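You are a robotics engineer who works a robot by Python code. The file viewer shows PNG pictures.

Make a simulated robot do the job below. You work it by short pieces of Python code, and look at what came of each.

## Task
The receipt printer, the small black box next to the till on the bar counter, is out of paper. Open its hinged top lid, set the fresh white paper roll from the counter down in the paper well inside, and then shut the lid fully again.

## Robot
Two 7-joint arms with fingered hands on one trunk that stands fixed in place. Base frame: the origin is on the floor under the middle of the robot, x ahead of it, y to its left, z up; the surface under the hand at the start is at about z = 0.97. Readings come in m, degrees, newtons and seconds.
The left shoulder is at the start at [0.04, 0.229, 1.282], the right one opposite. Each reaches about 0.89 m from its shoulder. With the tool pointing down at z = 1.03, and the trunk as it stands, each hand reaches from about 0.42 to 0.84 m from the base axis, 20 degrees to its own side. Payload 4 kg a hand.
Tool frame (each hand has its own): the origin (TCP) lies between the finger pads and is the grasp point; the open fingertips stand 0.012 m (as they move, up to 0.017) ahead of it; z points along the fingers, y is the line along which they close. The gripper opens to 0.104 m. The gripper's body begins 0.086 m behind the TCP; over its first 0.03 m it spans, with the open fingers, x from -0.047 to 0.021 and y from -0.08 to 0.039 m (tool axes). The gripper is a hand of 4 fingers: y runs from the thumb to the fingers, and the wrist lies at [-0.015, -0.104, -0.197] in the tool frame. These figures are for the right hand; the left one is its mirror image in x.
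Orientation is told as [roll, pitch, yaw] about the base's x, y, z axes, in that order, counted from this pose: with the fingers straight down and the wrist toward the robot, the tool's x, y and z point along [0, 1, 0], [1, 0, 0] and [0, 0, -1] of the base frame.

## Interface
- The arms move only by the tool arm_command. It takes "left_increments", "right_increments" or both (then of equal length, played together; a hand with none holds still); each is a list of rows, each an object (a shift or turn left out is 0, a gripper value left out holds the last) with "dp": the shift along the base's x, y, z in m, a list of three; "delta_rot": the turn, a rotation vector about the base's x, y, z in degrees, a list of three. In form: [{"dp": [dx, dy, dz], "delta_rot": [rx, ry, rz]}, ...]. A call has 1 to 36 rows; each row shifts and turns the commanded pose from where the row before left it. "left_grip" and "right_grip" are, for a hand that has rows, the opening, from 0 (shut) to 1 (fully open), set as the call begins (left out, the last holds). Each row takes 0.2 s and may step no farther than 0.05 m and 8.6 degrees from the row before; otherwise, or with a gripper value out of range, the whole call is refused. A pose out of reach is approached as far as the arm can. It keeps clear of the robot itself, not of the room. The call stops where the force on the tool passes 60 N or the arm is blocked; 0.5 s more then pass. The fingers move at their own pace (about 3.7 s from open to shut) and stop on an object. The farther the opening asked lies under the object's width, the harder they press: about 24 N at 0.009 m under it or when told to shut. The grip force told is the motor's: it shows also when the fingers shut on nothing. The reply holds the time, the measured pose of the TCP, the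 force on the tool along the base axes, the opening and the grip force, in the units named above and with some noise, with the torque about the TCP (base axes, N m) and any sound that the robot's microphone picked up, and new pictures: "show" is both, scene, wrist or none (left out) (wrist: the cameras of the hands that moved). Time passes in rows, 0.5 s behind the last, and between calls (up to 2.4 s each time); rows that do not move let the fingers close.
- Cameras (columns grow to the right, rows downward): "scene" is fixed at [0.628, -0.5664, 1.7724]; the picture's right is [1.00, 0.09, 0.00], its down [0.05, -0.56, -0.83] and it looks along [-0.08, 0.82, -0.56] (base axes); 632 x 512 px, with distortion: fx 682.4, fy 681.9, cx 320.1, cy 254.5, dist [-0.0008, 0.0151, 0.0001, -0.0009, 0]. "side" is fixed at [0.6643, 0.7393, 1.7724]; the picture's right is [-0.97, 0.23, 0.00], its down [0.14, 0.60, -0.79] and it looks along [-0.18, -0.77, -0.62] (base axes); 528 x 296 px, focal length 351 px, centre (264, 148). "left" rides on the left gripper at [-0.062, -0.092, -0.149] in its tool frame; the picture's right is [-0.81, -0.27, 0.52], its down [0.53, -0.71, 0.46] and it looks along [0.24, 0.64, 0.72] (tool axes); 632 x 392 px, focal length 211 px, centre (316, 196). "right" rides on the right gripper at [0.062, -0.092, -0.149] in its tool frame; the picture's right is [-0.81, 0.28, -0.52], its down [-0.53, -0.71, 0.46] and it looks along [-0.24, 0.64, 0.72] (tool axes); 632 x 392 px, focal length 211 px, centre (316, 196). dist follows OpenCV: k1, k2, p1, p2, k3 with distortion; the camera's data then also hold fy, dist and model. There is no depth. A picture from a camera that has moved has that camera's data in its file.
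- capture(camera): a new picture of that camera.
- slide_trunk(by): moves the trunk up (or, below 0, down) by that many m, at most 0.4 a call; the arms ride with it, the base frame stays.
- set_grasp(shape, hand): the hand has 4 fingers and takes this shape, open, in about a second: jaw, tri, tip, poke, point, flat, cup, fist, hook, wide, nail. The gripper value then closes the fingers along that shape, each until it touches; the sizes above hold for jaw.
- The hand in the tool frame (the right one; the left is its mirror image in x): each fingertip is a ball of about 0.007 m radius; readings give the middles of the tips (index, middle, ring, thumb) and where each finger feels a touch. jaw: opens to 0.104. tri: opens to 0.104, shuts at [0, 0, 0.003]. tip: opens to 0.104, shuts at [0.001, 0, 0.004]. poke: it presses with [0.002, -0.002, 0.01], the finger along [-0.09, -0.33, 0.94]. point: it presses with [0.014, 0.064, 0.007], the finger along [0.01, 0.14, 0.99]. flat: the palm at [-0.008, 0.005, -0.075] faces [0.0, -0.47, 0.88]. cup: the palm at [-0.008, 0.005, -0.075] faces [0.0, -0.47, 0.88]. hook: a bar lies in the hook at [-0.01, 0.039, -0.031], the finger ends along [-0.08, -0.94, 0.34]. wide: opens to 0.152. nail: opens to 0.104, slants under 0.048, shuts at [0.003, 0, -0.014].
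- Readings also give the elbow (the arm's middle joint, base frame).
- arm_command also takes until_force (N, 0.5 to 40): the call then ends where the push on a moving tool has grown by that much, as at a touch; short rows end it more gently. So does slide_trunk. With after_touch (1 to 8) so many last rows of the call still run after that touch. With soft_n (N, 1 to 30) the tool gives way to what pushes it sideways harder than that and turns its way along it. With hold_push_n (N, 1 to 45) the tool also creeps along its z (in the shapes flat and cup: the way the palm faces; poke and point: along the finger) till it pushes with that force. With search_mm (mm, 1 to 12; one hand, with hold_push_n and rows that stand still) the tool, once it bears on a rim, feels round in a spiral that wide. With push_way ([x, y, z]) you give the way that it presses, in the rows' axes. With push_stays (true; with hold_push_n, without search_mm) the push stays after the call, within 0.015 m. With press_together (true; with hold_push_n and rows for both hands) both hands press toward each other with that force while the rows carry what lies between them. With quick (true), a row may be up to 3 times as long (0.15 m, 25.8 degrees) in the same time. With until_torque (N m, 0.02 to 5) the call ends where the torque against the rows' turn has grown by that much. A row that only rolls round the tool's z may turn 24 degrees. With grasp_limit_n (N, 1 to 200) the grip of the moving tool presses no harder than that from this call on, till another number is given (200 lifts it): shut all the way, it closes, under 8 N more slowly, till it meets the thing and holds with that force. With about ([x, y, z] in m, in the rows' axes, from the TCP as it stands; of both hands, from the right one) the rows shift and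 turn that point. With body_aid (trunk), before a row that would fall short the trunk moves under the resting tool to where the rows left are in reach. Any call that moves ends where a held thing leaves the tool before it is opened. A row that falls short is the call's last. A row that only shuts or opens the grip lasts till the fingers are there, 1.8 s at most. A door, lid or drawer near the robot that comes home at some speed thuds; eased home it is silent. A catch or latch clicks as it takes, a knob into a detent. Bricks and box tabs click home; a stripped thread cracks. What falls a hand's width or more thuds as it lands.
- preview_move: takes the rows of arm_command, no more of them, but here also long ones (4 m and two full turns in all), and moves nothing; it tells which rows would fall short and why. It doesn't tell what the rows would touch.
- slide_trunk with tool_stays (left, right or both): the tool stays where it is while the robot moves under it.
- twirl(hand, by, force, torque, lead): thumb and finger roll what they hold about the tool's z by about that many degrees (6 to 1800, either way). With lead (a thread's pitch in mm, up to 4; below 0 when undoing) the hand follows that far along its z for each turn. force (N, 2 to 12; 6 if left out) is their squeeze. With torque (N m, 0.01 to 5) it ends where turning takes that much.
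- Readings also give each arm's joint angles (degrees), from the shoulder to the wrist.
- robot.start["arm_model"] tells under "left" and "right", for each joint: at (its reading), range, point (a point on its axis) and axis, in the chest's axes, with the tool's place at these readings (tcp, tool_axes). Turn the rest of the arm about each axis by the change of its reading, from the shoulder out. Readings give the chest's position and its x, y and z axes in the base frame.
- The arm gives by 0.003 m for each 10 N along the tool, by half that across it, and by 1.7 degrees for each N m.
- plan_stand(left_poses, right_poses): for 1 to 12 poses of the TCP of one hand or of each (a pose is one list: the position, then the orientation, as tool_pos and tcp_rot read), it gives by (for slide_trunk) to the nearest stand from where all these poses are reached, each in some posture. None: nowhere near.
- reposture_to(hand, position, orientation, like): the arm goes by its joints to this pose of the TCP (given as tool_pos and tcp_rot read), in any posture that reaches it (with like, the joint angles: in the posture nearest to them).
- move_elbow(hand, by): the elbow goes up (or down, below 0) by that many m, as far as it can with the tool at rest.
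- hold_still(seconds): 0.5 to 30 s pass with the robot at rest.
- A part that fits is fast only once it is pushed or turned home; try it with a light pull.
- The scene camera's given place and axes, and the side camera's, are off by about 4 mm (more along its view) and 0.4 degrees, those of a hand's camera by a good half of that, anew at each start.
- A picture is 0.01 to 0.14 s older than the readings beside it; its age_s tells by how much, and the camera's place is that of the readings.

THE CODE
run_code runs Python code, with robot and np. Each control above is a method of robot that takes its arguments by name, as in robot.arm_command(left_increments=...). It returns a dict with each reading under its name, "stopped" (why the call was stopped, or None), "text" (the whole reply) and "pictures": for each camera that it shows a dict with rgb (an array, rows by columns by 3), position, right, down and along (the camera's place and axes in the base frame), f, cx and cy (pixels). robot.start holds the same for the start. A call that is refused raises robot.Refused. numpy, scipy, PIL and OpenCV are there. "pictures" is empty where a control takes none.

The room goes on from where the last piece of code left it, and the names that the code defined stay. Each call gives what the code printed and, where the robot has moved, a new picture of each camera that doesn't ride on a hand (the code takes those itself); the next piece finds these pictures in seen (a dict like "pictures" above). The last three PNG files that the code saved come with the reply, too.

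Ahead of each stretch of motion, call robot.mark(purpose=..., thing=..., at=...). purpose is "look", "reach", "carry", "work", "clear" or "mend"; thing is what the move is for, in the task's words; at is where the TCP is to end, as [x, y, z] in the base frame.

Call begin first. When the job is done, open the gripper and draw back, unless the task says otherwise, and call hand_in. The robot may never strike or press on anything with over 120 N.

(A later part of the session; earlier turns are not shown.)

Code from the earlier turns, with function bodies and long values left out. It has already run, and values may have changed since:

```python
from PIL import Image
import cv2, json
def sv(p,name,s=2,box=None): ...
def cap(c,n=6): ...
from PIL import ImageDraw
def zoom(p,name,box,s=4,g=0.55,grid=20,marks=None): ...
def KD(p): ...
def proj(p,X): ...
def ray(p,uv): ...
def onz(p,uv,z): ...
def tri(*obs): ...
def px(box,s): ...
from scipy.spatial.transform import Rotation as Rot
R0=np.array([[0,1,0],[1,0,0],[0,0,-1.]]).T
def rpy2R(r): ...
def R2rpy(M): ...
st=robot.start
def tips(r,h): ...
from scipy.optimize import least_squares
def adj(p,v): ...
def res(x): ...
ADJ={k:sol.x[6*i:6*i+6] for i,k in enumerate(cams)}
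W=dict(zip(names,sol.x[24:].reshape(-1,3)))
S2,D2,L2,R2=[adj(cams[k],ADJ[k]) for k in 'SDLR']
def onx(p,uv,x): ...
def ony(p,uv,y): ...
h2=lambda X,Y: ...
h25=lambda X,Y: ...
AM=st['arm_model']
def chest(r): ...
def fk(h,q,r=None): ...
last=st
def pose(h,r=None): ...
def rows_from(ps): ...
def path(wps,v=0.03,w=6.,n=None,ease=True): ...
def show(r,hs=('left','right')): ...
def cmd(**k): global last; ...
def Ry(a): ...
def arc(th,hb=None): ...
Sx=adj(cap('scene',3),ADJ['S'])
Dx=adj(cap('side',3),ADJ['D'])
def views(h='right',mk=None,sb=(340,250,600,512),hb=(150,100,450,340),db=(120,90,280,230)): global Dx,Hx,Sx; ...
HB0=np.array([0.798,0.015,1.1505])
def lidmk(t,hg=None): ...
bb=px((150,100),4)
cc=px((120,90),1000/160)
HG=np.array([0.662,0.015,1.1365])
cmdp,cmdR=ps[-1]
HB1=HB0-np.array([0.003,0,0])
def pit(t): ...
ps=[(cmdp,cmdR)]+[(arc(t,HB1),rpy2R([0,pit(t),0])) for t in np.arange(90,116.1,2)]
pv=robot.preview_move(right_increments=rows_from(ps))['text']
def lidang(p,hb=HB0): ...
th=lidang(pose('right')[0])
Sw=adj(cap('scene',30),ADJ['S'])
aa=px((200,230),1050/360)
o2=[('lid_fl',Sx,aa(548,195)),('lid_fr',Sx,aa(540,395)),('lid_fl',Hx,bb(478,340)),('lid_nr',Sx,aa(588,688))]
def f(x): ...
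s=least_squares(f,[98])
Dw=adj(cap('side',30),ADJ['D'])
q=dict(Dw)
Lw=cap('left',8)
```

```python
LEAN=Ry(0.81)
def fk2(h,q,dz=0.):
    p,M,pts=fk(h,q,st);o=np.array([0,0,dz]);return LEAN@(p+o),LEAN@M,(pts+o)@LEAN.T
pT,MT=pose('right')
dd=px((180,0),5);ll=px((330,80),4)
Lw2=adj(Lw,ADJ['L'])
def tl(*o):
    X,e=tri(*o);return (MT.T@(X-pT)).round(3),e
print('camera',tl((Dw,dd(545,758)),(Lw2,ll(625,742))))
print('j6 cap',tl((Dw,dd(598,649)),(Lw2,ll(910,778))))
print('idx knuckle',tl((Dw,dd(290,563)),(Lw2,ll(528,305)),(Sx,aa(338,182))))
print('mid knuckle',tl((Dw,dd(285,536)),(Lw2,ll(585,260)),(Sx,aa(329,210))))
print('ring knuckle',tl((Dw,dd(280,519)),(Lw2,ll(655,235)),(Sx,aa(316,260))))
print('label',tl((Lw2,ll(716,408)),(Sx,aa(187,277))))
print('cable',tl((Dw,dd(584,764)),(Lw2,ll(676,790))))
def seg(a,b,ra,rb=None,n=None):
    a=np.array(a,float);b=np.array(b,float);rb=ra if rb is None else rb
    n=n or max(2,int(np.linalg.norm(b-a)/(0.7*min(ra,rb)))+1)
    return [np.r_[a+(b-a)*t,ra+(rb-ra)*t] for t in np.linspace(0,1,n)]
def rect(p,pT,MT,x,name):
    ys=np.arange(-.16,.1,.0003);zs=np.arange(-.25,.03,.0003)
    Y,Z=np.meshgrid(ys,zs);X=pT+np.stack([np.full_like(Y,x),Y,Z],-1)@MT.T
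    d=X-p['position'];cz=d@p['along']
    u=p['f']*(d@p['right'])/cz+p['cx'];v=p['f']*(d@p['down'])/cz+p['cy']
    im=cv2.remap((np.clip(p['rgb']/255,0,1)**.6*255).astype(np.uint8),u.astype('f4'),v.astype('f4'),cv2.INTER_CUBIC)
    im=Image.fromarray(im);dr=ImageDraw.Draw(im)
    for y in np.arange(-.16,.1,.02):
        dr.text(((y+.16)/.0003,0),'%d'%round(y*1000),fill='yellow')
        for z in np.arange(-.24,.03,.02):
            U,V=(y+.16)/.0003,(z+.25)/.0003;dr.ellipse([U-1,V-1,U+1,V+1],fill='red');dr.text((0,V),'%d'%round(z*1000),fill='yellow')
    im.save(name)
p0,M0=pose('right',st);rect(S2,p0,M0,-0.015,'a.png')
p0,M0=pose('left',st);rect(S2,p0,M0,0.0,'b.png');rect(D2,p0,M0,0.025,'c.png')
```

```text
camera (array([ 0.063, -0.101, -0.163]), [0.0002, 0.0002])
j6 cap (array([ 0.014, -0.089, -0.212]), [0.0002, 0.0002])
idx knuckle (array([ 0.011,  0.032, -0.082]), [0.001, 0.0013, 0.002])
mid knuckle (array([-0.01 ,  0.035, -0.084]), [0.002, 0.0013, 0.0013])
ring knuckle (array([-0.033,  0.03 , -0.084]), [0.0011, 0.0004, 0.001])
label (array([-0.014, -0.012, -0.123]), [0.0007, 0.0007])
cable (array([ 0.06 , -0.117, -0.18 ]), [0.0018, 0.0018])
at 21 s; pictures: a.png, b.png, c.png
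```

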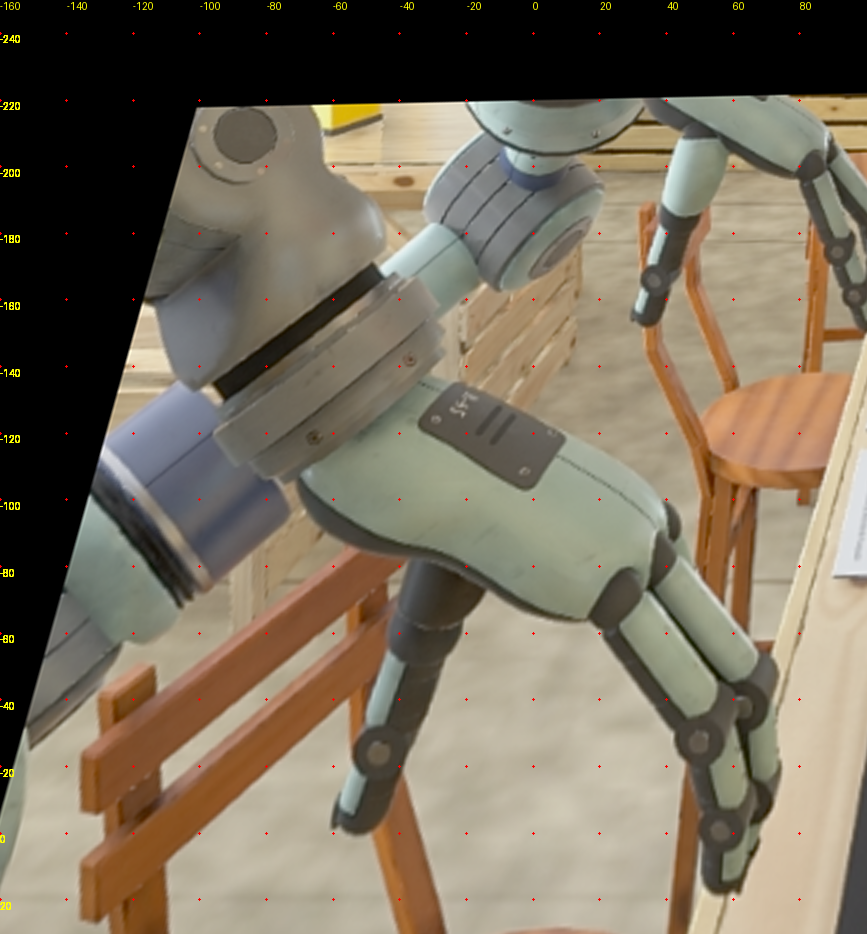

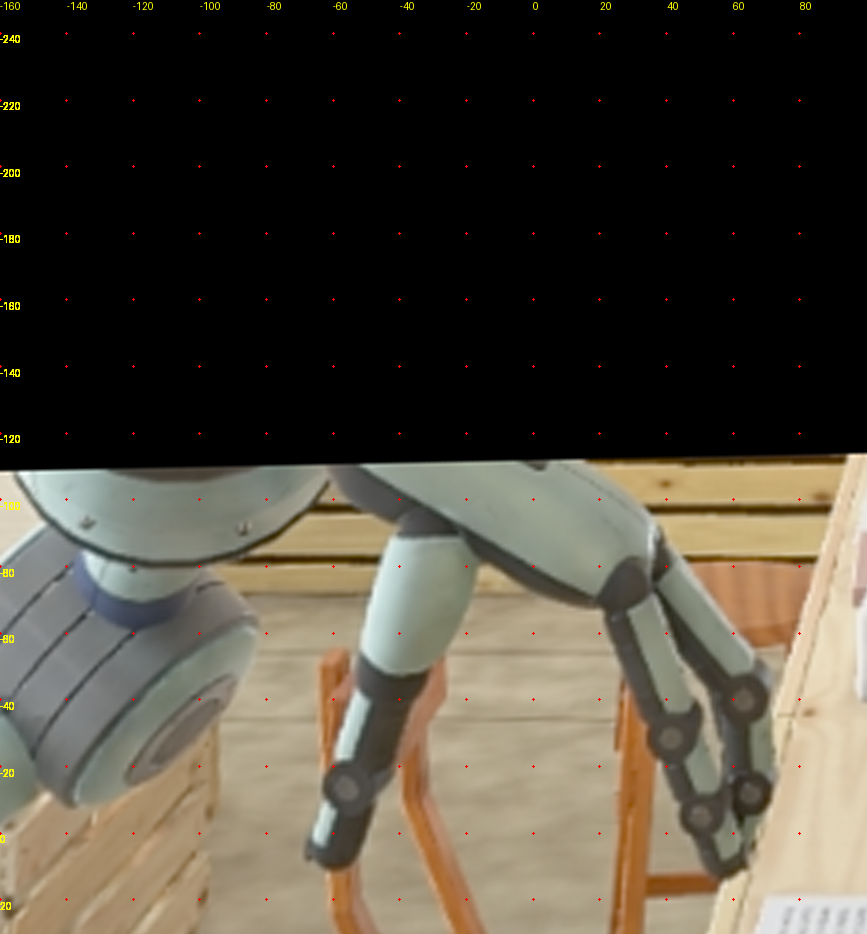

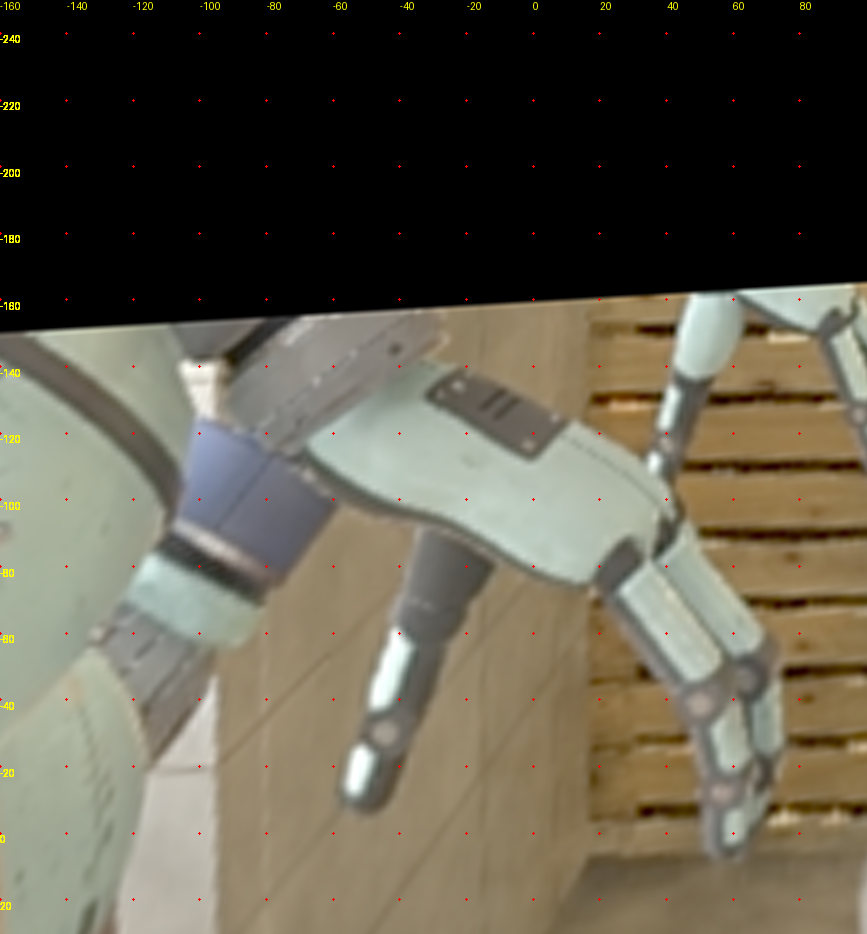

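```python
from scipy.optimize import minimize
from functools import lru_cache
import time
WR=np.array([-.015,-.104,-.197]);AX=np.array([0,.602,.799]);AY=np.array([0,.799,-.602])
@lru_cache(None)
def handsph(h,gap):
    g=gap/2+.007;s=[];lab=[]
    def add(n,x): s.extend(x);lab.extend([n]*len(x))
    pip=np.interp(g,[.008,.035,.059],[.035,.051,.064]);pz=np.interp(g,[.008,.059],[-.03,-.043]);dip=g+np.interp(g,[.008,.059],[.011,.005])
    for xk,xt,zt,k in [(.009,.006,.0035,0),(-.011,-.011,.004,0.001),(-.033,-.028,0,-.004)]:
        xp=xt+(xk-xt)*.5
        add('fing',seg((xt,g,zt),(xt,dip,zt-.014),.0072,.008)+seg((xt,dip,zt-.014),(xp,pip+k,pz),.008,.009)+seg((xp,pip+k,pz),(xk,.029,-.081),.009,.011))
    tm=np.interp(g,[.008,.059],[-.028,-.043])
    add('thumb',seg((0,-g,.002),(0,tm*.4-g*.6-.002,-.017),.0078,.009)+seg((0,tm*.4-g*.6-.002,-.017),(.004,tm,-.048),.009,.011)+seg((.004,tm,-.055),(.006,-.03,-.085),.014,.017))
    for x in (-.03,-.013,.004): add('palm',seg((x,-.05,-.117),(x,.02,-.087),.018))
    for d in (.03,.05,.066,.078):
        for a_ in np.arange(0,360,30): add('flange',[np.r_[WR+AX*d+.031*(np.cos(np.radians(a_))*AY+np.sin(np.radians(a_))*np.array([1,0,0])),.010]])
    add('wrist',[np.r_[WR,.044]])
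    add('cam',[np.array([.063,-.099,-.16,.021]),np.array([.06,-.115,-.178,.005])]+seg((.02,-.075,-.145),(.06,-.1,-.16),.008))
    s=np.array(s)
    if h=='left': s[:,0]*=-1
    return s,np.array(lab)
def sdbox(X,lo,hi):
    c_=(np.array(lo)+hi)/2;e=(np.array(hi)-lo)/2;q=np.abs(X-c_)-e
    return np.linalg.norm(np.maximum(q,0),axis=1)+np.minimum(q.max(1),0)
def sdcyl(X,c_,r_,z0,z1):
    q=np.stack([np.linalg.norm(X[:,:2]-c_,axis=1)-r_,np.abs(X[:,2]-(z0+z1)/2)-(z1-z0)/2],1)
    return np.linalg.norm(np.maximum(q,0),axis=1)+np.minimum(q.max(1),0)
RM=Ry(-15.5)
@lru_cache(None)
def RL(t): return Ry(-t)
def world(X,lid):
    Xl=(X-HG)@RL(lid)+HG
    Xm=(X-np.array([.6957,.2945,1.1846]))@RM
    return dict(hump=sdbox(X,(.511,-.139,.97),(.659,.156,1.133)),wl=sdbox(X,(.65,.058,.97),(.816,.156,1.121)),wr=sdbox(X,(.65,-.139,.97),(.816,-.040,1.121)),wf=sdbox(X,(.806,-.1,.97),(.816,.1,1.121)),
      lid=np.minimum(sdbox(Xl,(.664,-.051,1.123),(.817,.069,1.132)),sdbox(Xl,(.793,-.027,1.13),(.802,.043,1.157))),
      till=sdbox(X,(.509,.2035,.97),(.93,.62,1.09)),mon=sdbox(Xm,(-.04,0,-.005),(0,.38,.295)),counter=sdbox(X,(.36,-.3,.9),(1.05,2,.971)),
      jar=np.minimum(sdcyl(X,(.58,-.229),.056,.97,1.243),sdcyl(X,(.58,-.229),.085,.97,1.19)),can=sdcyl(X,(.9,-.11),.1,1.43,1.9))
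def body(h,p,M,gap,pts=None):
    s,lab=handsph(h,gap);X=p+s[:,:3]@M.T;r_=s[:,3]
    if pts is not None:
        u=pts[4]-pts[5];u/=np.linalg.norm(u)
        ex=np.array([np.r_[pts[5]+u*d,rr] for d,rr in [(.04,.025),(.11,.06),(.14,.07),(.17,.07),(.26,.035)]]+[np.r_[pts[3],.07]])
        X=np.r_[X,ex[:,:3]];r_=np.r_[r_,ex[:,3]];lab=np.r_[lab,['arm']*6]
    return X,r_,lab
def clear(h,p,M,gap,lid,pts=None,top=6):
    X,r_,lab=body(h,p,M,gap,pts);o=[]
    for k,d in world(X,lid).items():
        d=d-r_
        for n in set(lab): o.append((round(float(d[lab==n].min())*1000),str(n),k))
    return sorted(o)[:top]
def rod(a,t):
    K=np.array([[0,-a[2],a[1]],[a[2],0,-a[0]],[-a[1],a[0],0]]);return np.eye(3)+np.sin(t)*K+(1-np.cos(t))*K@K
MD={h:(np.array(AM[h]['point']),np.array([np.array(a_)/np.linalg.norm(a_) for a_ in AM[h]['axis']]),np.array(AM[h]['at']),np.array(AM[h]['tcp']),np.array(AM[h]['tool_axes']).T) for h in AM}
CP,CR=chest(st)
def fk2(h,q,dz=0.):
    Pn,A_,at,tcp,TA=MD[h];M=np.eye(3);t=np.zeros(3);pts=[];dq=np.radians(q-at)
    for i in range(7):
        pts.append(M@Pn[i]+t);Ri=rod(A_[i],dq[i]);t=t+M@(Pn[i]-Ri@Pn[i]);M=M@Ri
    B=LEAN@CR;o=LEAN@(CP+[0,0,dz])+[-.001,0,0]
    return o+B@(M@tcp+t),B@M@TA,o+np.array(pts)@B.T
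RNG=np.array(AM['left']['range'])
def optplace(h,lid,q0,dz=0,ztcp=1.087,tiltmax=10,emin=15):
    def un(x): return fk2(h,x[:7]*50,dz)
    def con(x):
        p,M,pts=un(x);X,r_,lab=body(h,p,M,0.066,pts)
        D_=np.min(list(world(X,lid).values()),0)-r_
        D_=np.where((lab=='fing')|(lab=='thumb'),D_,D_*.6)
        return np.r_[(D_-x[7]/100)*100,(np.sin(np.radians(tiltmax))**2-M[2,1]**2)*10,(p[0]-.695)*100,(.772-p[0])*100,(p[1]+.006)*100,(.024-p[1])*100,(ztcp-p[2]-abs(M[2,1])*.029)*100]
    b_=[((lo+5)/50,(hi-5)/50) for lo,hi in RNG];b_[3]=(emin/50,2.7)
    s=minimize(lambda x:-x[7],np.r_[np.array(q0)/50,-1],constraints=dict(type='ineq',fun=con),bounds=b_+[(-5,3)],method='SLSQP',options=dict(maxiter=80))
    p,M,pts=un(s.x);return s.x[7]*10,con(s.x).min(),s.x[:7]*50,p,M,pts
def ik(h,p,M,q0,dz=0,w=.0003):
    q0=np.array(q0,float)
    def f(q):
        p_,M_,_=fk2(h,q,dz);return np.r_[(p_-p)*10,Rot.from_matrix(M_@M.T).as_rotvec()*2,(q-q0)*w]
    s=least_squares(f,np.clip(q0,RNG[:,0]+1.1,RNG[:,1]-1.1),bounds=(RNG[:,0]+1,RNG[:,1]-1));return s.x,np.linalg.norm(s.fun[:3])*100,np.degrees(np.linalg.norm(s.fun[3:6])/2)
t0=time.time()
for h,sg in (('left',-1),('right',1)):
  for lid in (99,110):
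    for yaw in (10,40,80):
        q0=ik(h,np.array([.74,.01,1.09]),rpy2R([0,-10,sg*yaw]),st[h+'_joint angles'])[0]
        c_,v,q,p,M,pts=optplace(h,lid,q0)
        print(h,lid,yaw,round(c_,1),round(v,3),q.round(),p,R2rpy(M).round(1),clear(h,p,M,.066,lid,pts))
print(time.time()-t0)
```

```text
left 99 10 -7.2 -0.0 [ 87.  15. -94.  66.  53. -48.  38.] [0.7521 0.024  1.0505] [ 10.7 -10.  -26.2] [(-12, 'flange', 'lid'), (-12, 'palm', 'lid'), (-12, 'wrist', 'lid'), (-4, 'fing', 'wf'), (8, 'flange', 'hump'), (9, 'cam', 'lid')]
left 99 40 -6.3 -0.0 [ 85.  18. -83.  62.  73. -45.   3.] [0.7515 0.024  1.08  ] [  7.2 -10.  -42.5] [(-11, 'flange', 'lid'), (-6, 'cam', 'lid'), (-4, 'wrist', 'lid'), (-3, 'fing', 'wf'), (-3, 'thumb', 'wl'), (2, 'palm', 'lid')]
left 99 80 -13.1 -0.0 [ 77.  21. -71.  64. 107. -54. -85.] [0.6988 0.0035 1.0806] [  31.9   -7.8 -105.9] [(-22, 'palm', 'lid'), (-13, 'fing', 'hump'), (-13, 'thumb', 'lid'), (-12, 'fing', 'lid'), (-11, 'fing', 'wr'), (-10, 'thumb', 'wl')]
left 110 10 2.1 -0.0 [ 78.  20. -75.  57. 108. -45.  -3.] [ 0.71   -0.0037  1.082 ] [-31.7 -10.  -32.5] [(2, 'fing', 'wr'), (2, 'thumb', 'lid'), (2, 'thumb', 'wl'), (3, 'cam', 'lid'), (5, 'palm', 'wl'), (6, 'palm', 'lid')]
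left 110 40 -25.1 -70.97 [ 128.  116.  -96.   98. -107.   74.  -63.] [0.382  0.7337 1.2205] [-59.3  39.7  99.6] [(198, 'fing', 'counter'), (203, 'fing', 'till'), (205, 'thumb', 'till'), (233, 'thumb', 'mon'), (243, 'palm', 'counter'), (266, 'thumb', 'counter')]
left 110 80 -13.6 -0.0 [ 73.  19. -62.  63. 102. -59. -84.] [ 0.695  -0.0019  1.082 ] [  30.4  -10.  -105.5] [(-22, 'palm', 'lid'), (-14, 'fing', 'hump'), (-14, 'fing', 'lid'), (-14, 'fing', 'wr'), (-14, 'thumb', 'lid'), (-10, 'flange', 'lid')]
right 99 10 -10.0 -0.0 [ 105.   17. -120.   77. -120.   33.  -87.] [0.7266 0.0012 1.082 ] [ 20.5 -10.   -0.4] [(-17, 'palm', 'lid'), (-15, 'arm', 'jar'), (-13, 'flange', 'lid'), (-10, 'fing', 'wr'), (-8, 'thumb', 'lid'), (7, 'thumb', 'hump')]
right 99 40 -0.6 -0.0 [ 109.   12. -134.   63.  -44.   21. -167.] [ 0.7277 -0.006   1.0843] [17.5 -5.4 21.5] [(-1, 'arm', 'jar'), (-1, 'cam', 'lid'), (-1, 'fing', 'wr'), (-1, 'flange', 'lid'), (-1, 'palm', 'lid'), (0, 'thumb', 'wr')]
right 99 80 -14.7 -0.0 [ 116.   10. -142.   76. -159.  -16. -128.] [0.695  0.0148 1.0856] [-36.6  -2.7  96.3] [(-22, 'palm', 'lid'), (-15, 'fing', 'hump'), (-15, 'fing', 'wl'), (-15, 'thumb', 'hump'), (-11, 'fing', 'lid'), (-8, 'flange', 'lid')]
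right 110 10 -7.2 -0.0 [ 106.   13. -123.   69. -101.   29. -120.] [ 0.739 -0.006  1.082] [  8.4 -10.   14.7] [(-12, 'cam', 'lid'), (-12, 'flange', 'lid'), (-12, 'wrist', 'lid'), (-7, 'arm', 'jar'), (-2, 'palm', 'lid'), (2, 'fing', 'wr')]
right 110 40 -5.9 -0.0 [ 104.   11. -122.   61.  -81.   27. -167.] [ 0.7538 -0.006   1.0821] [-7.6 -9.7 39.5] [(-10, 'arm', 'jar'), (-10, 'cam', 'lid'), (-10, 'flange', 'lid'), (-10, 'wrist', 'lid'), (-6, 'fing', 'wf'), (-1, 'thumb', 'wr')]
right 110 80 -12.2 -0.0 [ 110.   15. -131.   82. -147.   13. -145.] [ 0.7259 -0.0044  1.0851] [-45.9  -3.8  79.5] [(-20, 'palm', 'lid'), (-14, 'flange', 'lid'), (-12, 'thumb', 'hump'), (-12, 'thumb', 'wr'), (-10, 'arm', 'jar'), (-9, 'cam', 'hump')]
1.7149810791015625
at 21 s; pictures: none, as the robot has not moved
```

```python
for e in (2,10,20,30,40,50,60):
    q=np.array(st['left_joint angles']);q[3]=e;pts=fk2('left',q)[2];print(e,np.linalg.norm(pts[5]-pts[1]).round(4),end='; ')
print(pts[1])
rng=np.random.default_rng(0)
def optplace2(h,lid,x0,reach=.64,tiltmax=10,ztcp=1.087,gap=.066):
    sg=1 if h=='left' else -1;sh=np.array([.059,.229*sg,1.282]);wr=WR*[-sg,1,1]
    def un(x): return x[:3]/100,rpy2R(x[3:6]*5)
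    def con(x):
        p,M=un(x);X,r_,lab=body(h,p,M,gap)
        D_=np.min(list(world(X,lid).values()),0)-r_
        D_=np.where((lab=='fing')|(lab=='thumb'),D_,D_*.6)
        return np.r_[(D_-x[6]/100)*100,(np.sin(np.radians(tiltmax))**2-M[2,1]**2)*30,(ztcp-p[2]-abs(M[2,1])*.029)*100,(reach-np.linalg.norm(p+M@wr-sh))*100]
    s=minimize(lambda x:-x[6],np.r_[np.array(x0[:3])*100,np.array(x0[3:])/5,-1],constraints=dict(type='ineq',fun=con),bounds=[(70.5,77.2),(-.6,2.4),(105,111)]+[(-36,36)]*3+[(-5,3)],method='SLSQP',options=dict(maxiter=100))
    p,M=un(s.x);return (s.x[6]*10 if con(s.x).min()>-.02 else -99),p,M
for h,sg in (('left',-1),('right',1)):
  for lid in (99,110):
   for reach in (.63,.645):
    for tm in (10,25):
        o=[optplace2(h,lid,[.745,.01,1.08,rng.uniform(-30,30),rng.uniform(-20,10),sg*rng.uniform(0,100)],reach,tm) for i in range(10)]
        c_,p,M=max(o,key=lambda z:z[0])
        print(h,lid,reach,tm,round(c_,1),p,R2rpy(M).round(1),clear(h,p,M,.066,lid))
```

```text
2 0.661; 10 0.6628; 20 0.6606; 30 0.6533; 40 0.6411; 50 0.624; 60 0.6021; [0.059  0.23   1.2819]
left 99 0.63 10 4.1 [ 0.7242 -0.0022  1.082 ] [-27.7 -10.  -31.5] [(4, 'fing', 'wr'), (4, 'thumb', 'wl'), (7, 'cam', 'lid'), (7, 'flange', 'lid'), (7, 'palm', 'lid'), (10, 'palm', 'wl')]
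left 99 0.63 25 4.0 [0.7122 0.0072 1.0844] [-17.   -5.2 -46.4] [(4, 'fing', 'wr'), (4, 'thumb', 'lid'), (4, 'thumb', 'wl'), (7, 'cam', 'lid'), (7, 'flange', 'lid'), (8, 'palm', 'lid')]
left 99 0.645 10 4.0 [0.7122 0.0072 1.0844] [-17.   -5.2 -46.4] [(4, 'fing', 'wr'), (4, 'thumb', 'lid'), (4, 'thumb', 'wl'), (7, 'cam', 'lid'), (7, 'flange', 'lid'), (8, 'palm', 'lid')]
left 99 0.645 25 4.2 [ 0.7264 -0.0029  1.0816] [-28.7 -10.7 -30.1] [(4, 'fing', 'wr'), (4, 'thumb', 'wl'), (7, 'cam', 'lid'), (7, 'flange', 'lid'), (7, 'palm', 'lid'), (8, 'palm', 'wl')]
left 110 0.63 10 5.9 [ 0.7281 -0.0022  1.0821] [-21.5   9.8 -11.8] [(6, 'fing', 'wf'), (6, 'fing', 'wl'), (10, 'cam', 'lid'), (10, 'palm', 'wl'), (10, 'wrist', 'lid'), (11, 'flange', 'lid')]
left 110 0.63 25 3.0 [ 0.7273 -0.0006  1.0794] [-18.7 -15.2 -37.7] [(3, 'fing', 'wr'), (3, 'thumb', 'wl'), (5, 'cam', 'lid'), (5, 'flange', 'lid'), (5, 'palm', 'lid'), (9, 'thumb', 'lid')]
left 110 0.645 10 7.3 [ 0.7244 -0.0043  1.082 ] [-23.1  10.  -22.3] [(7, 'fing', 'wf'), (7, 'fing', 'wr'), (12, 'cam', 'lid'), (12, 'palm', 'wl'), (15, 'fing', 'wl'), (18, 'thumb', 'lid')]
left 110 0.645 25 9.4 [ 0.723 -0.006  1.08 ] [-16.8  14.1 -14. ] [(9, 'fing', 'wf'), (11, 'fing', 'wr'), (15, 'thumb', 'lid'), (16, 'cam', 'lid'), (16, 'fing', 'wl'), (16, 'palm', 'wl')]
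right 99 0.63 10 4.1 [0.7241 0.0211 1.082 ] [ 29.7 -10.   29.9] [(4, 'fing', 'wl'), (4, 'thumb', 'wr'), (7, 'cam', 'lid'), (7, 'palm', 'lid'), (7, 'palm', 'wr'), (8, 'flange', 'lid')]
right 99 0.63 25 4.2 [0.7264 0.0209 1.0816] [ 28.7 -10.7  30.1] [(4, 'fing', 'wl'), (4, 'thumb', 'wr'), (7, 'cam', 'lid'), (7, 'flange', 'lid'), (7, 'palm', 'lid'), (8, 'palm', 'wr')]
right 99 0.645 10 4.1 [0.7242 0.0202 1.082 ] [ 27.7 -10.   31.5] [(4, 'fing', 'wl'), (4, 'thumb', 'wr'), (7, 'cam', 'lid'), (7, 'flange', 'lid'), (7, 'palm', 'lid'), (10, 'palm', 'wr')]
right 99 0.645 25 4.2 [0.7264 0.0209 1.0816] [ 28.7 -10.7  30.1] [(4, 'fing', 'wl'), (4, 'thumb', 'wr'), (7, 'cam', 'lid'), (7, 'flange', 'lid'), (7, 'palm', 'lid'), (8, 'palm', 'wr')]
right 110 0.63 10 5.0 [0.7296 0.0226 1.0826] [23.7  8.6 10.8] [(5, 'fing', 'wf'), (5, 'fing', 'wr'), (8, 'cam', 'lid'), (8, 'flange', 'lid'), (8, 'palm', 'wr'), (8, 'wrist', 'lid')]
right 110 0.63 25 5.0 [0.7296 0.0226 1.0826] [23.7  8.6 10.8] [(5, 'fing', 'wf'), (5, 'fing', 'wr'), (8, 'cam', 'lid'), (8, 'flange', 'lid'), (8, 'palm', 'wr'), (8, 'wrist', 'lid')]
right 110 0.645 10 7.1 [0.7257 0.024  1.082 ] [22.9 10.  19.3] [(7, 'fing', 'wf'), (7, 'fing', 'wl'), (12, 'cam', 'lid'), (12, 'palm', 'wr'), (14, 'fing', 'wr'), (17, 'thumb', 'lid')]
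right 110 0.645 25 8.3 [0.7245 0.024  1.0807] [18.8 12.5 14.1] [(8, 'fing', 'wf'), (11, 'fing', 'wl'), (14, 'cam', 'lid'), (14, 'fing', 'wr'), (14, 'palm', 'wr'), (14, 'wrist', 'lid')]
at 21 s; pictures: none, as the robot has not moved
```

```python
q0=last['right_joint angles']
for t in (99,105,112,120):
    for pt in (-72,-68,-64):
        q,e1,e2=ik('right',arc(t,HB1),rpy2R([0,pt,0]),q0);print(t,pt,q.round(),round(e1,1),round(e2,2))
```

```text
99 -72 [ 131.   -6. -142.  112. -163.   98.  -32.] 0.0 0.0
99 -68 [ 131.   -3. -140.  113. -162.   94.  -35.] 0.0 0.0
99 -64 [ 132.   -1. -138.  113. -159.   90.  -37.] 0.0 0.0
105 -72 [ 130.   -5. -141.  114. -163.  101.  -32.] 0.0 0.0
105 -68 [ 131.   -3. -139.  115. -161.   97.  -35.] 0.0 0.0
105 -64 [ 133.   -2. -138.  116. -159.   93.  -37.] 0.0 0.0
112 -72 [ 130.   -5. -141.  117. -163.  104.  -32.] 0.0 0.0
112 -68 [ 131.   -4. -139.  118. -161.  100.  -34.] 0.0 0.0
112 -64 [ 132.   -2. -137.  118. -158.   96.  -36.] 0.0 0.0
120 -72 [ 129.   -6. -140.  119. -163.  107.  -32.] 0.0 0.0
120 -68 [ 130.   -4. -138.  120. -160.  103.  -33.] 0.0 0.0
120 -64 [ 132.   -3. -137.  121. -158.   99.  -35.] 0.0 0.0
at 21 s; pictures: none, as the robot has not moved
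```

```python
robot.mark(purpose='work',thing='printer lid (open it fully)',at=list(map(float,arc(112,HB1))))
ps=[(arc(t,HB1-np.array([min(0.0015,(t-99)*.0003),0,0])),rpy2R([0,-71.4+min(1.5,(t-99)*.2),0])) for t in np.arange(99,119.1,2)]
r=cmd(right_increments=rows_from(ps),until_force=6)
th=lidang(pose('right')[0]);print(th)
views(mk=lidmk(th),sb=(200,230,560,512))
```

```text
time_s: 21.5
right_tool_pos: [0.6294, 0.016, 1.2651]
right_tcp_rot: [-1.9, -71.4, 1.9]
right_force: [4.3, 2.8, -4.5]
right_wrist_torque: [-0.15, -0.04, 0.0]
right_finger_gap: 0.0038
right_finger_force: 16.2
right_shape: jaw
right_fingertips: [[0.0056, 0.0069, 0.0019], [-0.0112, 0.0076, 0.0029], [-0.0273, 0.0085, 0.0009], [0.0001, -0.0072, 0.0024]]
right_touch: [[0.0058, 0.0039, -0.0014], [-0.0096, 0.0034, -0.0013], [-0.031, 0.0057, 0.003], [0.0008, -0.0033, -0.0017]]
right_joint angles: [130.0, -4.3, -141.2, 111.9, -164.0, 97.4, -34.4]
right_elbow: [0.3167, -0.1818, 1.4844]
right joints allow a turn about the tool's z of: [290.0, 0.0]
trunk travel left (down, up): [-0.487, 0.02]
chest position: [0.0194, 0.0009, 1.2809]
chest axes: [[0.9999, 0.0, -0.015], [0.0, 1.0, -0.0005], [0.015, 0.0005, 0.9999]]
stopped in row 2 (right hand): the force on the tool changed by as much as was asked; the commanded pose now lies on the row's line, as far along as the tool got
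98.34739205116966
at 21 s; pictures: scene, side, a.png, b.png, c.png
```

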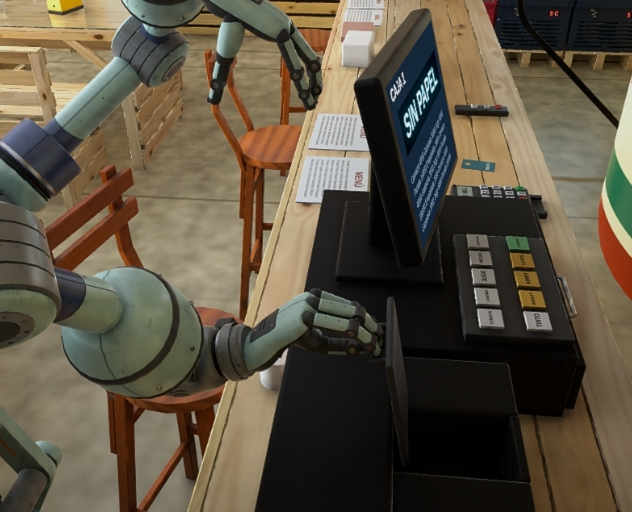

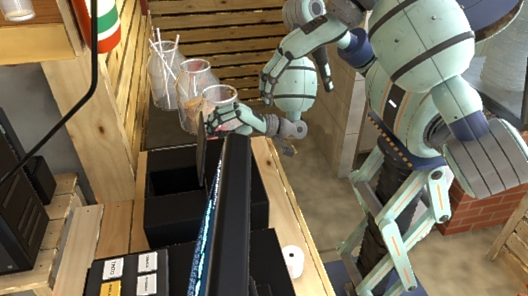

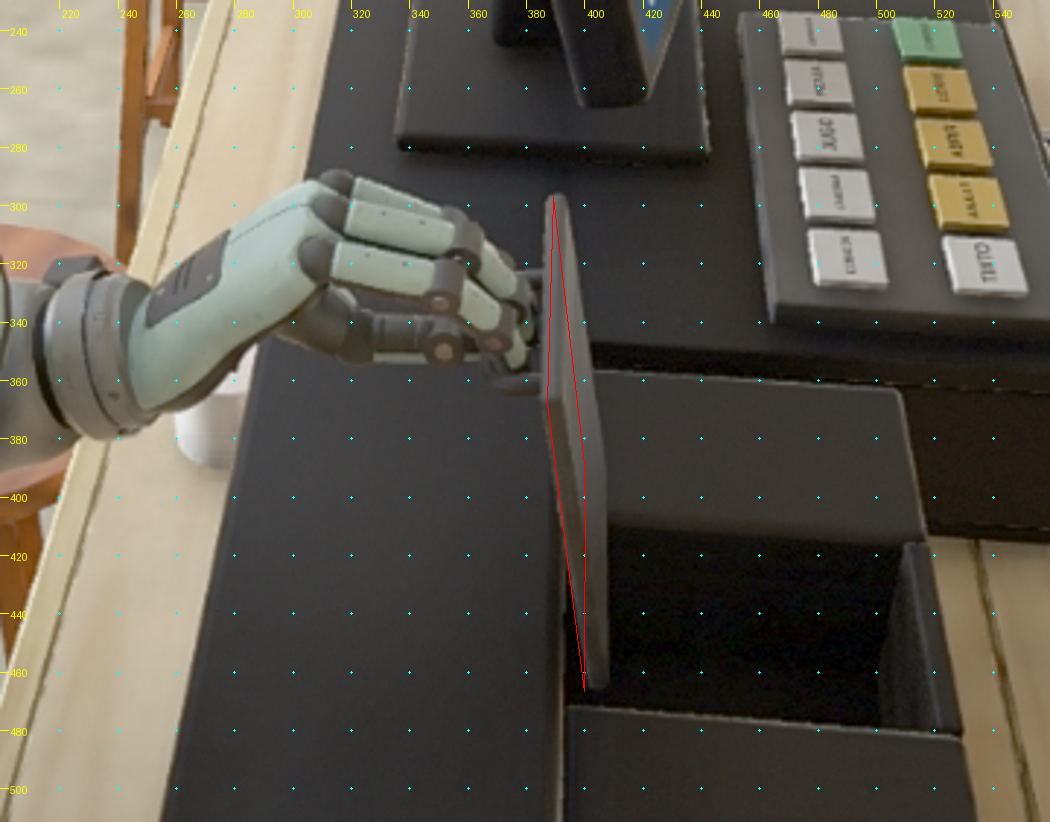

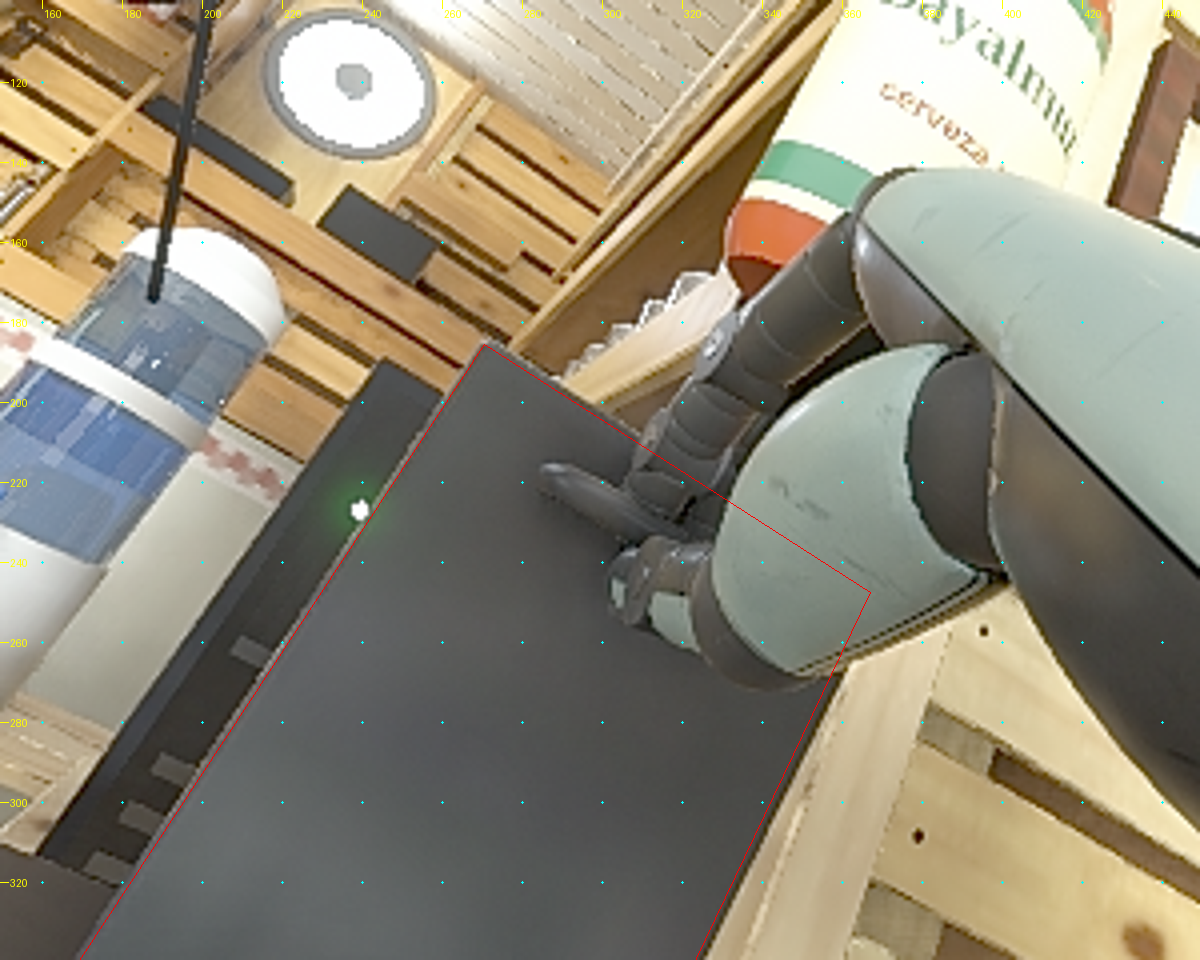

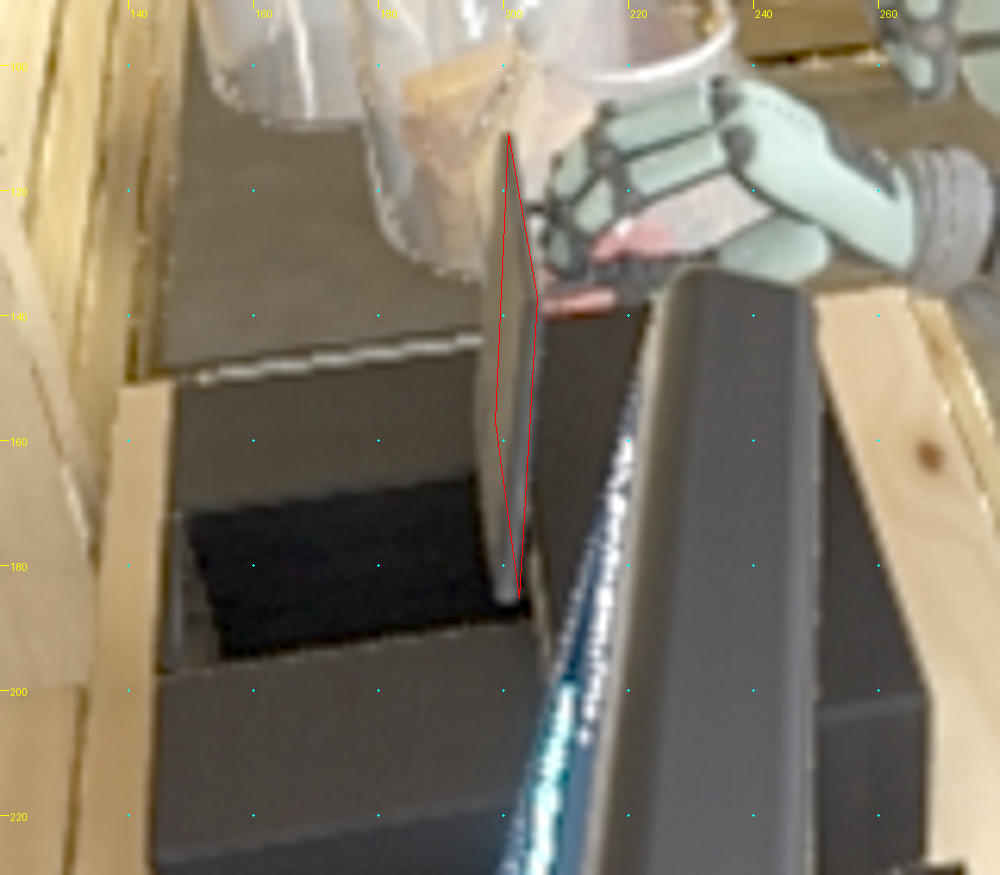

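```python
def prev(h,poses,start=None):
    return robot.preview_move(**{h+'_increments':rows_from([start or pose(h)]+[(np.array(p,float),M if np.shape(M)==(3,3) else rpy2R(M)) for p,M in poses])})['text']
rp=[-23,5,-25];M=rpy2R(rp)
for x in (.68,.70,.71,.72,.73,.74,.75,.76):
    p=np.array([x,0,1.085]);d=np.linalg.norm(p+M@(WR*[-1,1,1])-[.059,.229,1.282])
    t=prev('left',[([.6,.2,1.45],[-10,0,-10]),(p+[0,0,.15],M),(p,M)])
    print(x,round(d,3),robot.plan_stand(left_poses=[list(p)+rp])['text'],'|',t.split('left fingertips')[0])
```

```text
0.68 0.59 by: 0.0 | every row is in reach

0.7 0.609 by: 0.0 | every row is in reach

0.71 0.619 by: None | every row is in reach

0.72 0.629 by: None | every row is in reach

0.73 0.639 by: None | left hand would fall short: row 2 (row 2: the arm is stretched; short by 0.007 m and 1.0 degrees; another posture of the arm reaches the last pose; with body_aid the robot looks for a place from which the rows are in reach)

0.74 0.649 by: None | left hand would fall short: row 2, 3 (row 2: the arm is stretched; short by 0.027 m and 2.0 degrees; another posture of the arm reaches the last pose; with body_aid the robot looks for a place from which the rows are in reach)

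0.75 0.659 by: None | left hand would fall short: row 2, 3 (row 2: the arm is stretched; short by 0.045 m and 3.0 degrees; no clear posture reaches the last pose from here; it does with the tool turned by [12.0, -27.0, 6.0] degrees about the base axes; with body_aid the robot looks for a place from which the rows are in reach)

0.76 0.668 by: None | left hand would fall short: row 2, 3 (row 2: the arm is stretched; short by 0.063 m and 4.0 degrees; no clear posture reaches the last pose from here; it does with the tool turned by [12.0, -27.0, 6.0] degrees about the base axes; with body_aid the robot looks for a place from which the rows are in reach)
at 21 s; pictures: scene, side
```

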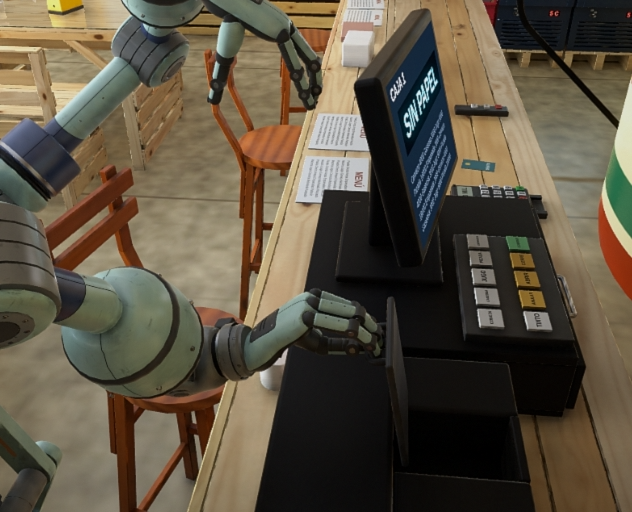

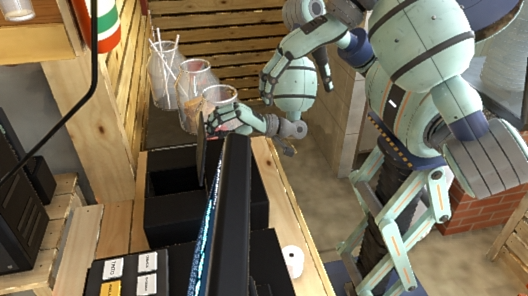

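```python
def overlay(p,name,box,s,X,r_,marks=None):
    zoom(p,name,box,s=s,marks=marks,grid=0);im=Image.open(name);m=np.zeros((im.height,im.width),np.uint8)
    for x,rr in zip(X,r_):
        z=(x-p['position'])@p['along']
        if z<.03: continue
        u=(proj(p,x)+.5-box[:2])*s;cv2.circle(m,(int(u[0]),int(u[1])),int(rr/z*p['f']*s),255,-1)
    A=np.array(im);A[cv2.Canny(m,50,150)>0]=(255,0,255);Image.fromarray(A).save(name)
pT,MT=pose('right');pts=fk2('right',np.array(last['right_joint angles']))[2]
X,r_,lab=body('right',pT,MT,.004,pts)
overlay(Sx,'a.png',(40,220,440,480),3,X,r_);overlay(Dx,'b.png',(180,20,340,180),6,X,r_);overlay(Lw2,'c.png',(380,100,632,330),4,X,r_)
def optplace3(x0,reach=.637,tiltmax=12,ztcp=1.088,gap=.064,lid=99,h='left'):
    sh=np.array([.059,.229,1.282]);wr=WR*[-1,1,1]
    def un(x): return x[:3]/100,rpy2R(x[3:6]*5)
    def con(x):
        p,M=un(x);X,r_,lab=body(h,p,M,gap);w_=world(X,lid)
        wt=np.where((lab=='fing')|(lab=='thumb'),1,.7)
        D_=np.concatenate([(w_[k]-r_)*wt for k in ('wl','wr','wf','lid')])
        c_=p+M[:,0]*.004
        return np.r_[(D_-x[6]/100)*100,(c_[1]-.029+.04)*100-x[6],(.058-.029-c_[1])*100-x[6],(np.sin(np.radians(tiltmax))**2-M[2,1]**2)*30,(ztcp-p[2]-M[2,1]*.033)*100,(ztcp-p[2]+M[2,1]*.033)*100,(reach-np.linalg.norm(p+M@wr-sh))*100]
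    s=minimize(lambda x:-x[6],np.r_[np.array(x0[:3])*100,np.array(x0[3:])/5,-1],constraints=dict(type='ineq',fun=con),bounds=[(70.5,77.2),(-.8,2.6),(105,111)]+[(-36,36)]*3+[(-5,3)],method='SLSQP',options=dict(maxiter=100))
    p,M=un(s.x);return (s.x[6]*10 if con(s.x).min()>-.02 else -99),p,M
def ypr(M): return Rot.from_matrix(M@R0.T).as_euler('ZYX',degrees=True)
for reach in (.625,.635,.642):
  for tm in (0.5,8,15):
    o=[optplace3([.725,0,1.085,rng.uniform(-35,-10),rng.uniform(-10,10),-rng.uniform(5,60)],reach,tm) for i in range(10)]
    c_,p,M=max(o,key=lambda z:z[0])
    print(reach,tm,round(c_,1),p,R2rpy(M).round(1),clear('left',p,M,.064,99,top=7))
```

```text
0.625 0.5 1.5 [0.7085 0.0139 1.0798] [-17.8  -0.5 -40.8] [(1, 'thumb', 'lid'), (1, 'thumb', 'wl'), (2, 'cam', 'lid'), (4, 'flange', 'lid'), (6, 'palm', 'lid'), (12, 'thumb', 'hump'), (14, 'fing', 'wr')]
0.625 8 4.5 [0.7131 0.0043 1.0845] [-20.   -6.1 -42.6] [(4, 'fing', 'wr'), (4, 'thumb', 'lid'), (4, 'thumb', 'wl'), (6, 'cam', 'lid'), (6, 'flange', 'lid'), (7, 'palm', 'lid'), (17, 'thumb', 'hump')]
0.625 15 4.7 [ 0.7261 -0.0031  1.082 ] [-29.1 -10.5 -29.6] [(5, 'fing', 'wr'), (5, 'thumb', 'wl'), (7, 'cam', 'lid'), (7, 'flange', 'lid'), (7, 'palm', 'lid'), (8, 'palm', 'wl'), (10, 'fing', 'wf')]
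0.635 0.5 2.7 [0.7057 0.0046 1.0877] [-34.6  -0.5 -34.6] [(3, 'thumb', 'lid'), (3, 'thumb', 'wl'), (4, 'cam', 'lid'), (4, 'palm', 'wl'), (6, 'thumb', 'hump'), (7, 'fing', 'wl'), (10, 'fing', 'wr')]
0.635 8 4.6 [0.7132 0.0069 1.0849] [-16.9  -5.4 -46.1] [(5, 'fing', 'wr'), (5, 'thumb', 'lid'), (5, 'thumb', 'wl'), (7, 'cam', 'lid'), (7, 'flange', 'lid'), (8, 'palm', 'lid'), (19, 'thumb', 'hump')]
0.635 15 4.7 [ 0.7261 -0.0031  1.082 ] [-29.1 -10.5 -29.6] [(5, 'fing', 'wr'), (5, 'thumb', 'wl'), (7, 'cam', 'lid'), (7, 'flange', 'lid'), (7, 'palm', 'lid'), (8, 'palm', 'wl'), (10, 'fing', 'wf')]
0.642 0.5 3.3 [0.705  0.0025 1.0877] [-34.8  -0.5 -37.2] [(3, 'thumb', 'wl'), (4, 'thumb', 'lid'), (5, 'cam', 'lid'), (5, 'palm', 'wl'), (6, 'fing', 'wr'), (6, 'thumb', 'hump'), (10, 'fing', 'wl')]
0.642 8 4.6 [0.7132 0.0069 1.0849] [-16.9  -5.4 -46.1] [(5, 'fing', 'wr'), (5, 'thumb', 'lid'), (5, 'thumb', 'wl'), (7, 'cam', 'lid'), (7, 'flange', 'lid'), (8, 'palm', 'lid'), (19, 'thumb', 'hump')]
0.642 15 4.7 [ 0.7261 -0.0031  1.082 ] [-29.1 -10.5 -29.6] [(5, 'fing', 'wr'), (5, 'thumb', 'wl'), (7, 'cam', 'lid'), (7, 'flange', 'lid'), (7, 'palm', 'lid'), (8, 'palm', 'wl'), (10, 'fing', 'wf')]
at 21 s; pictures: a.png, b.png, c.png
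```

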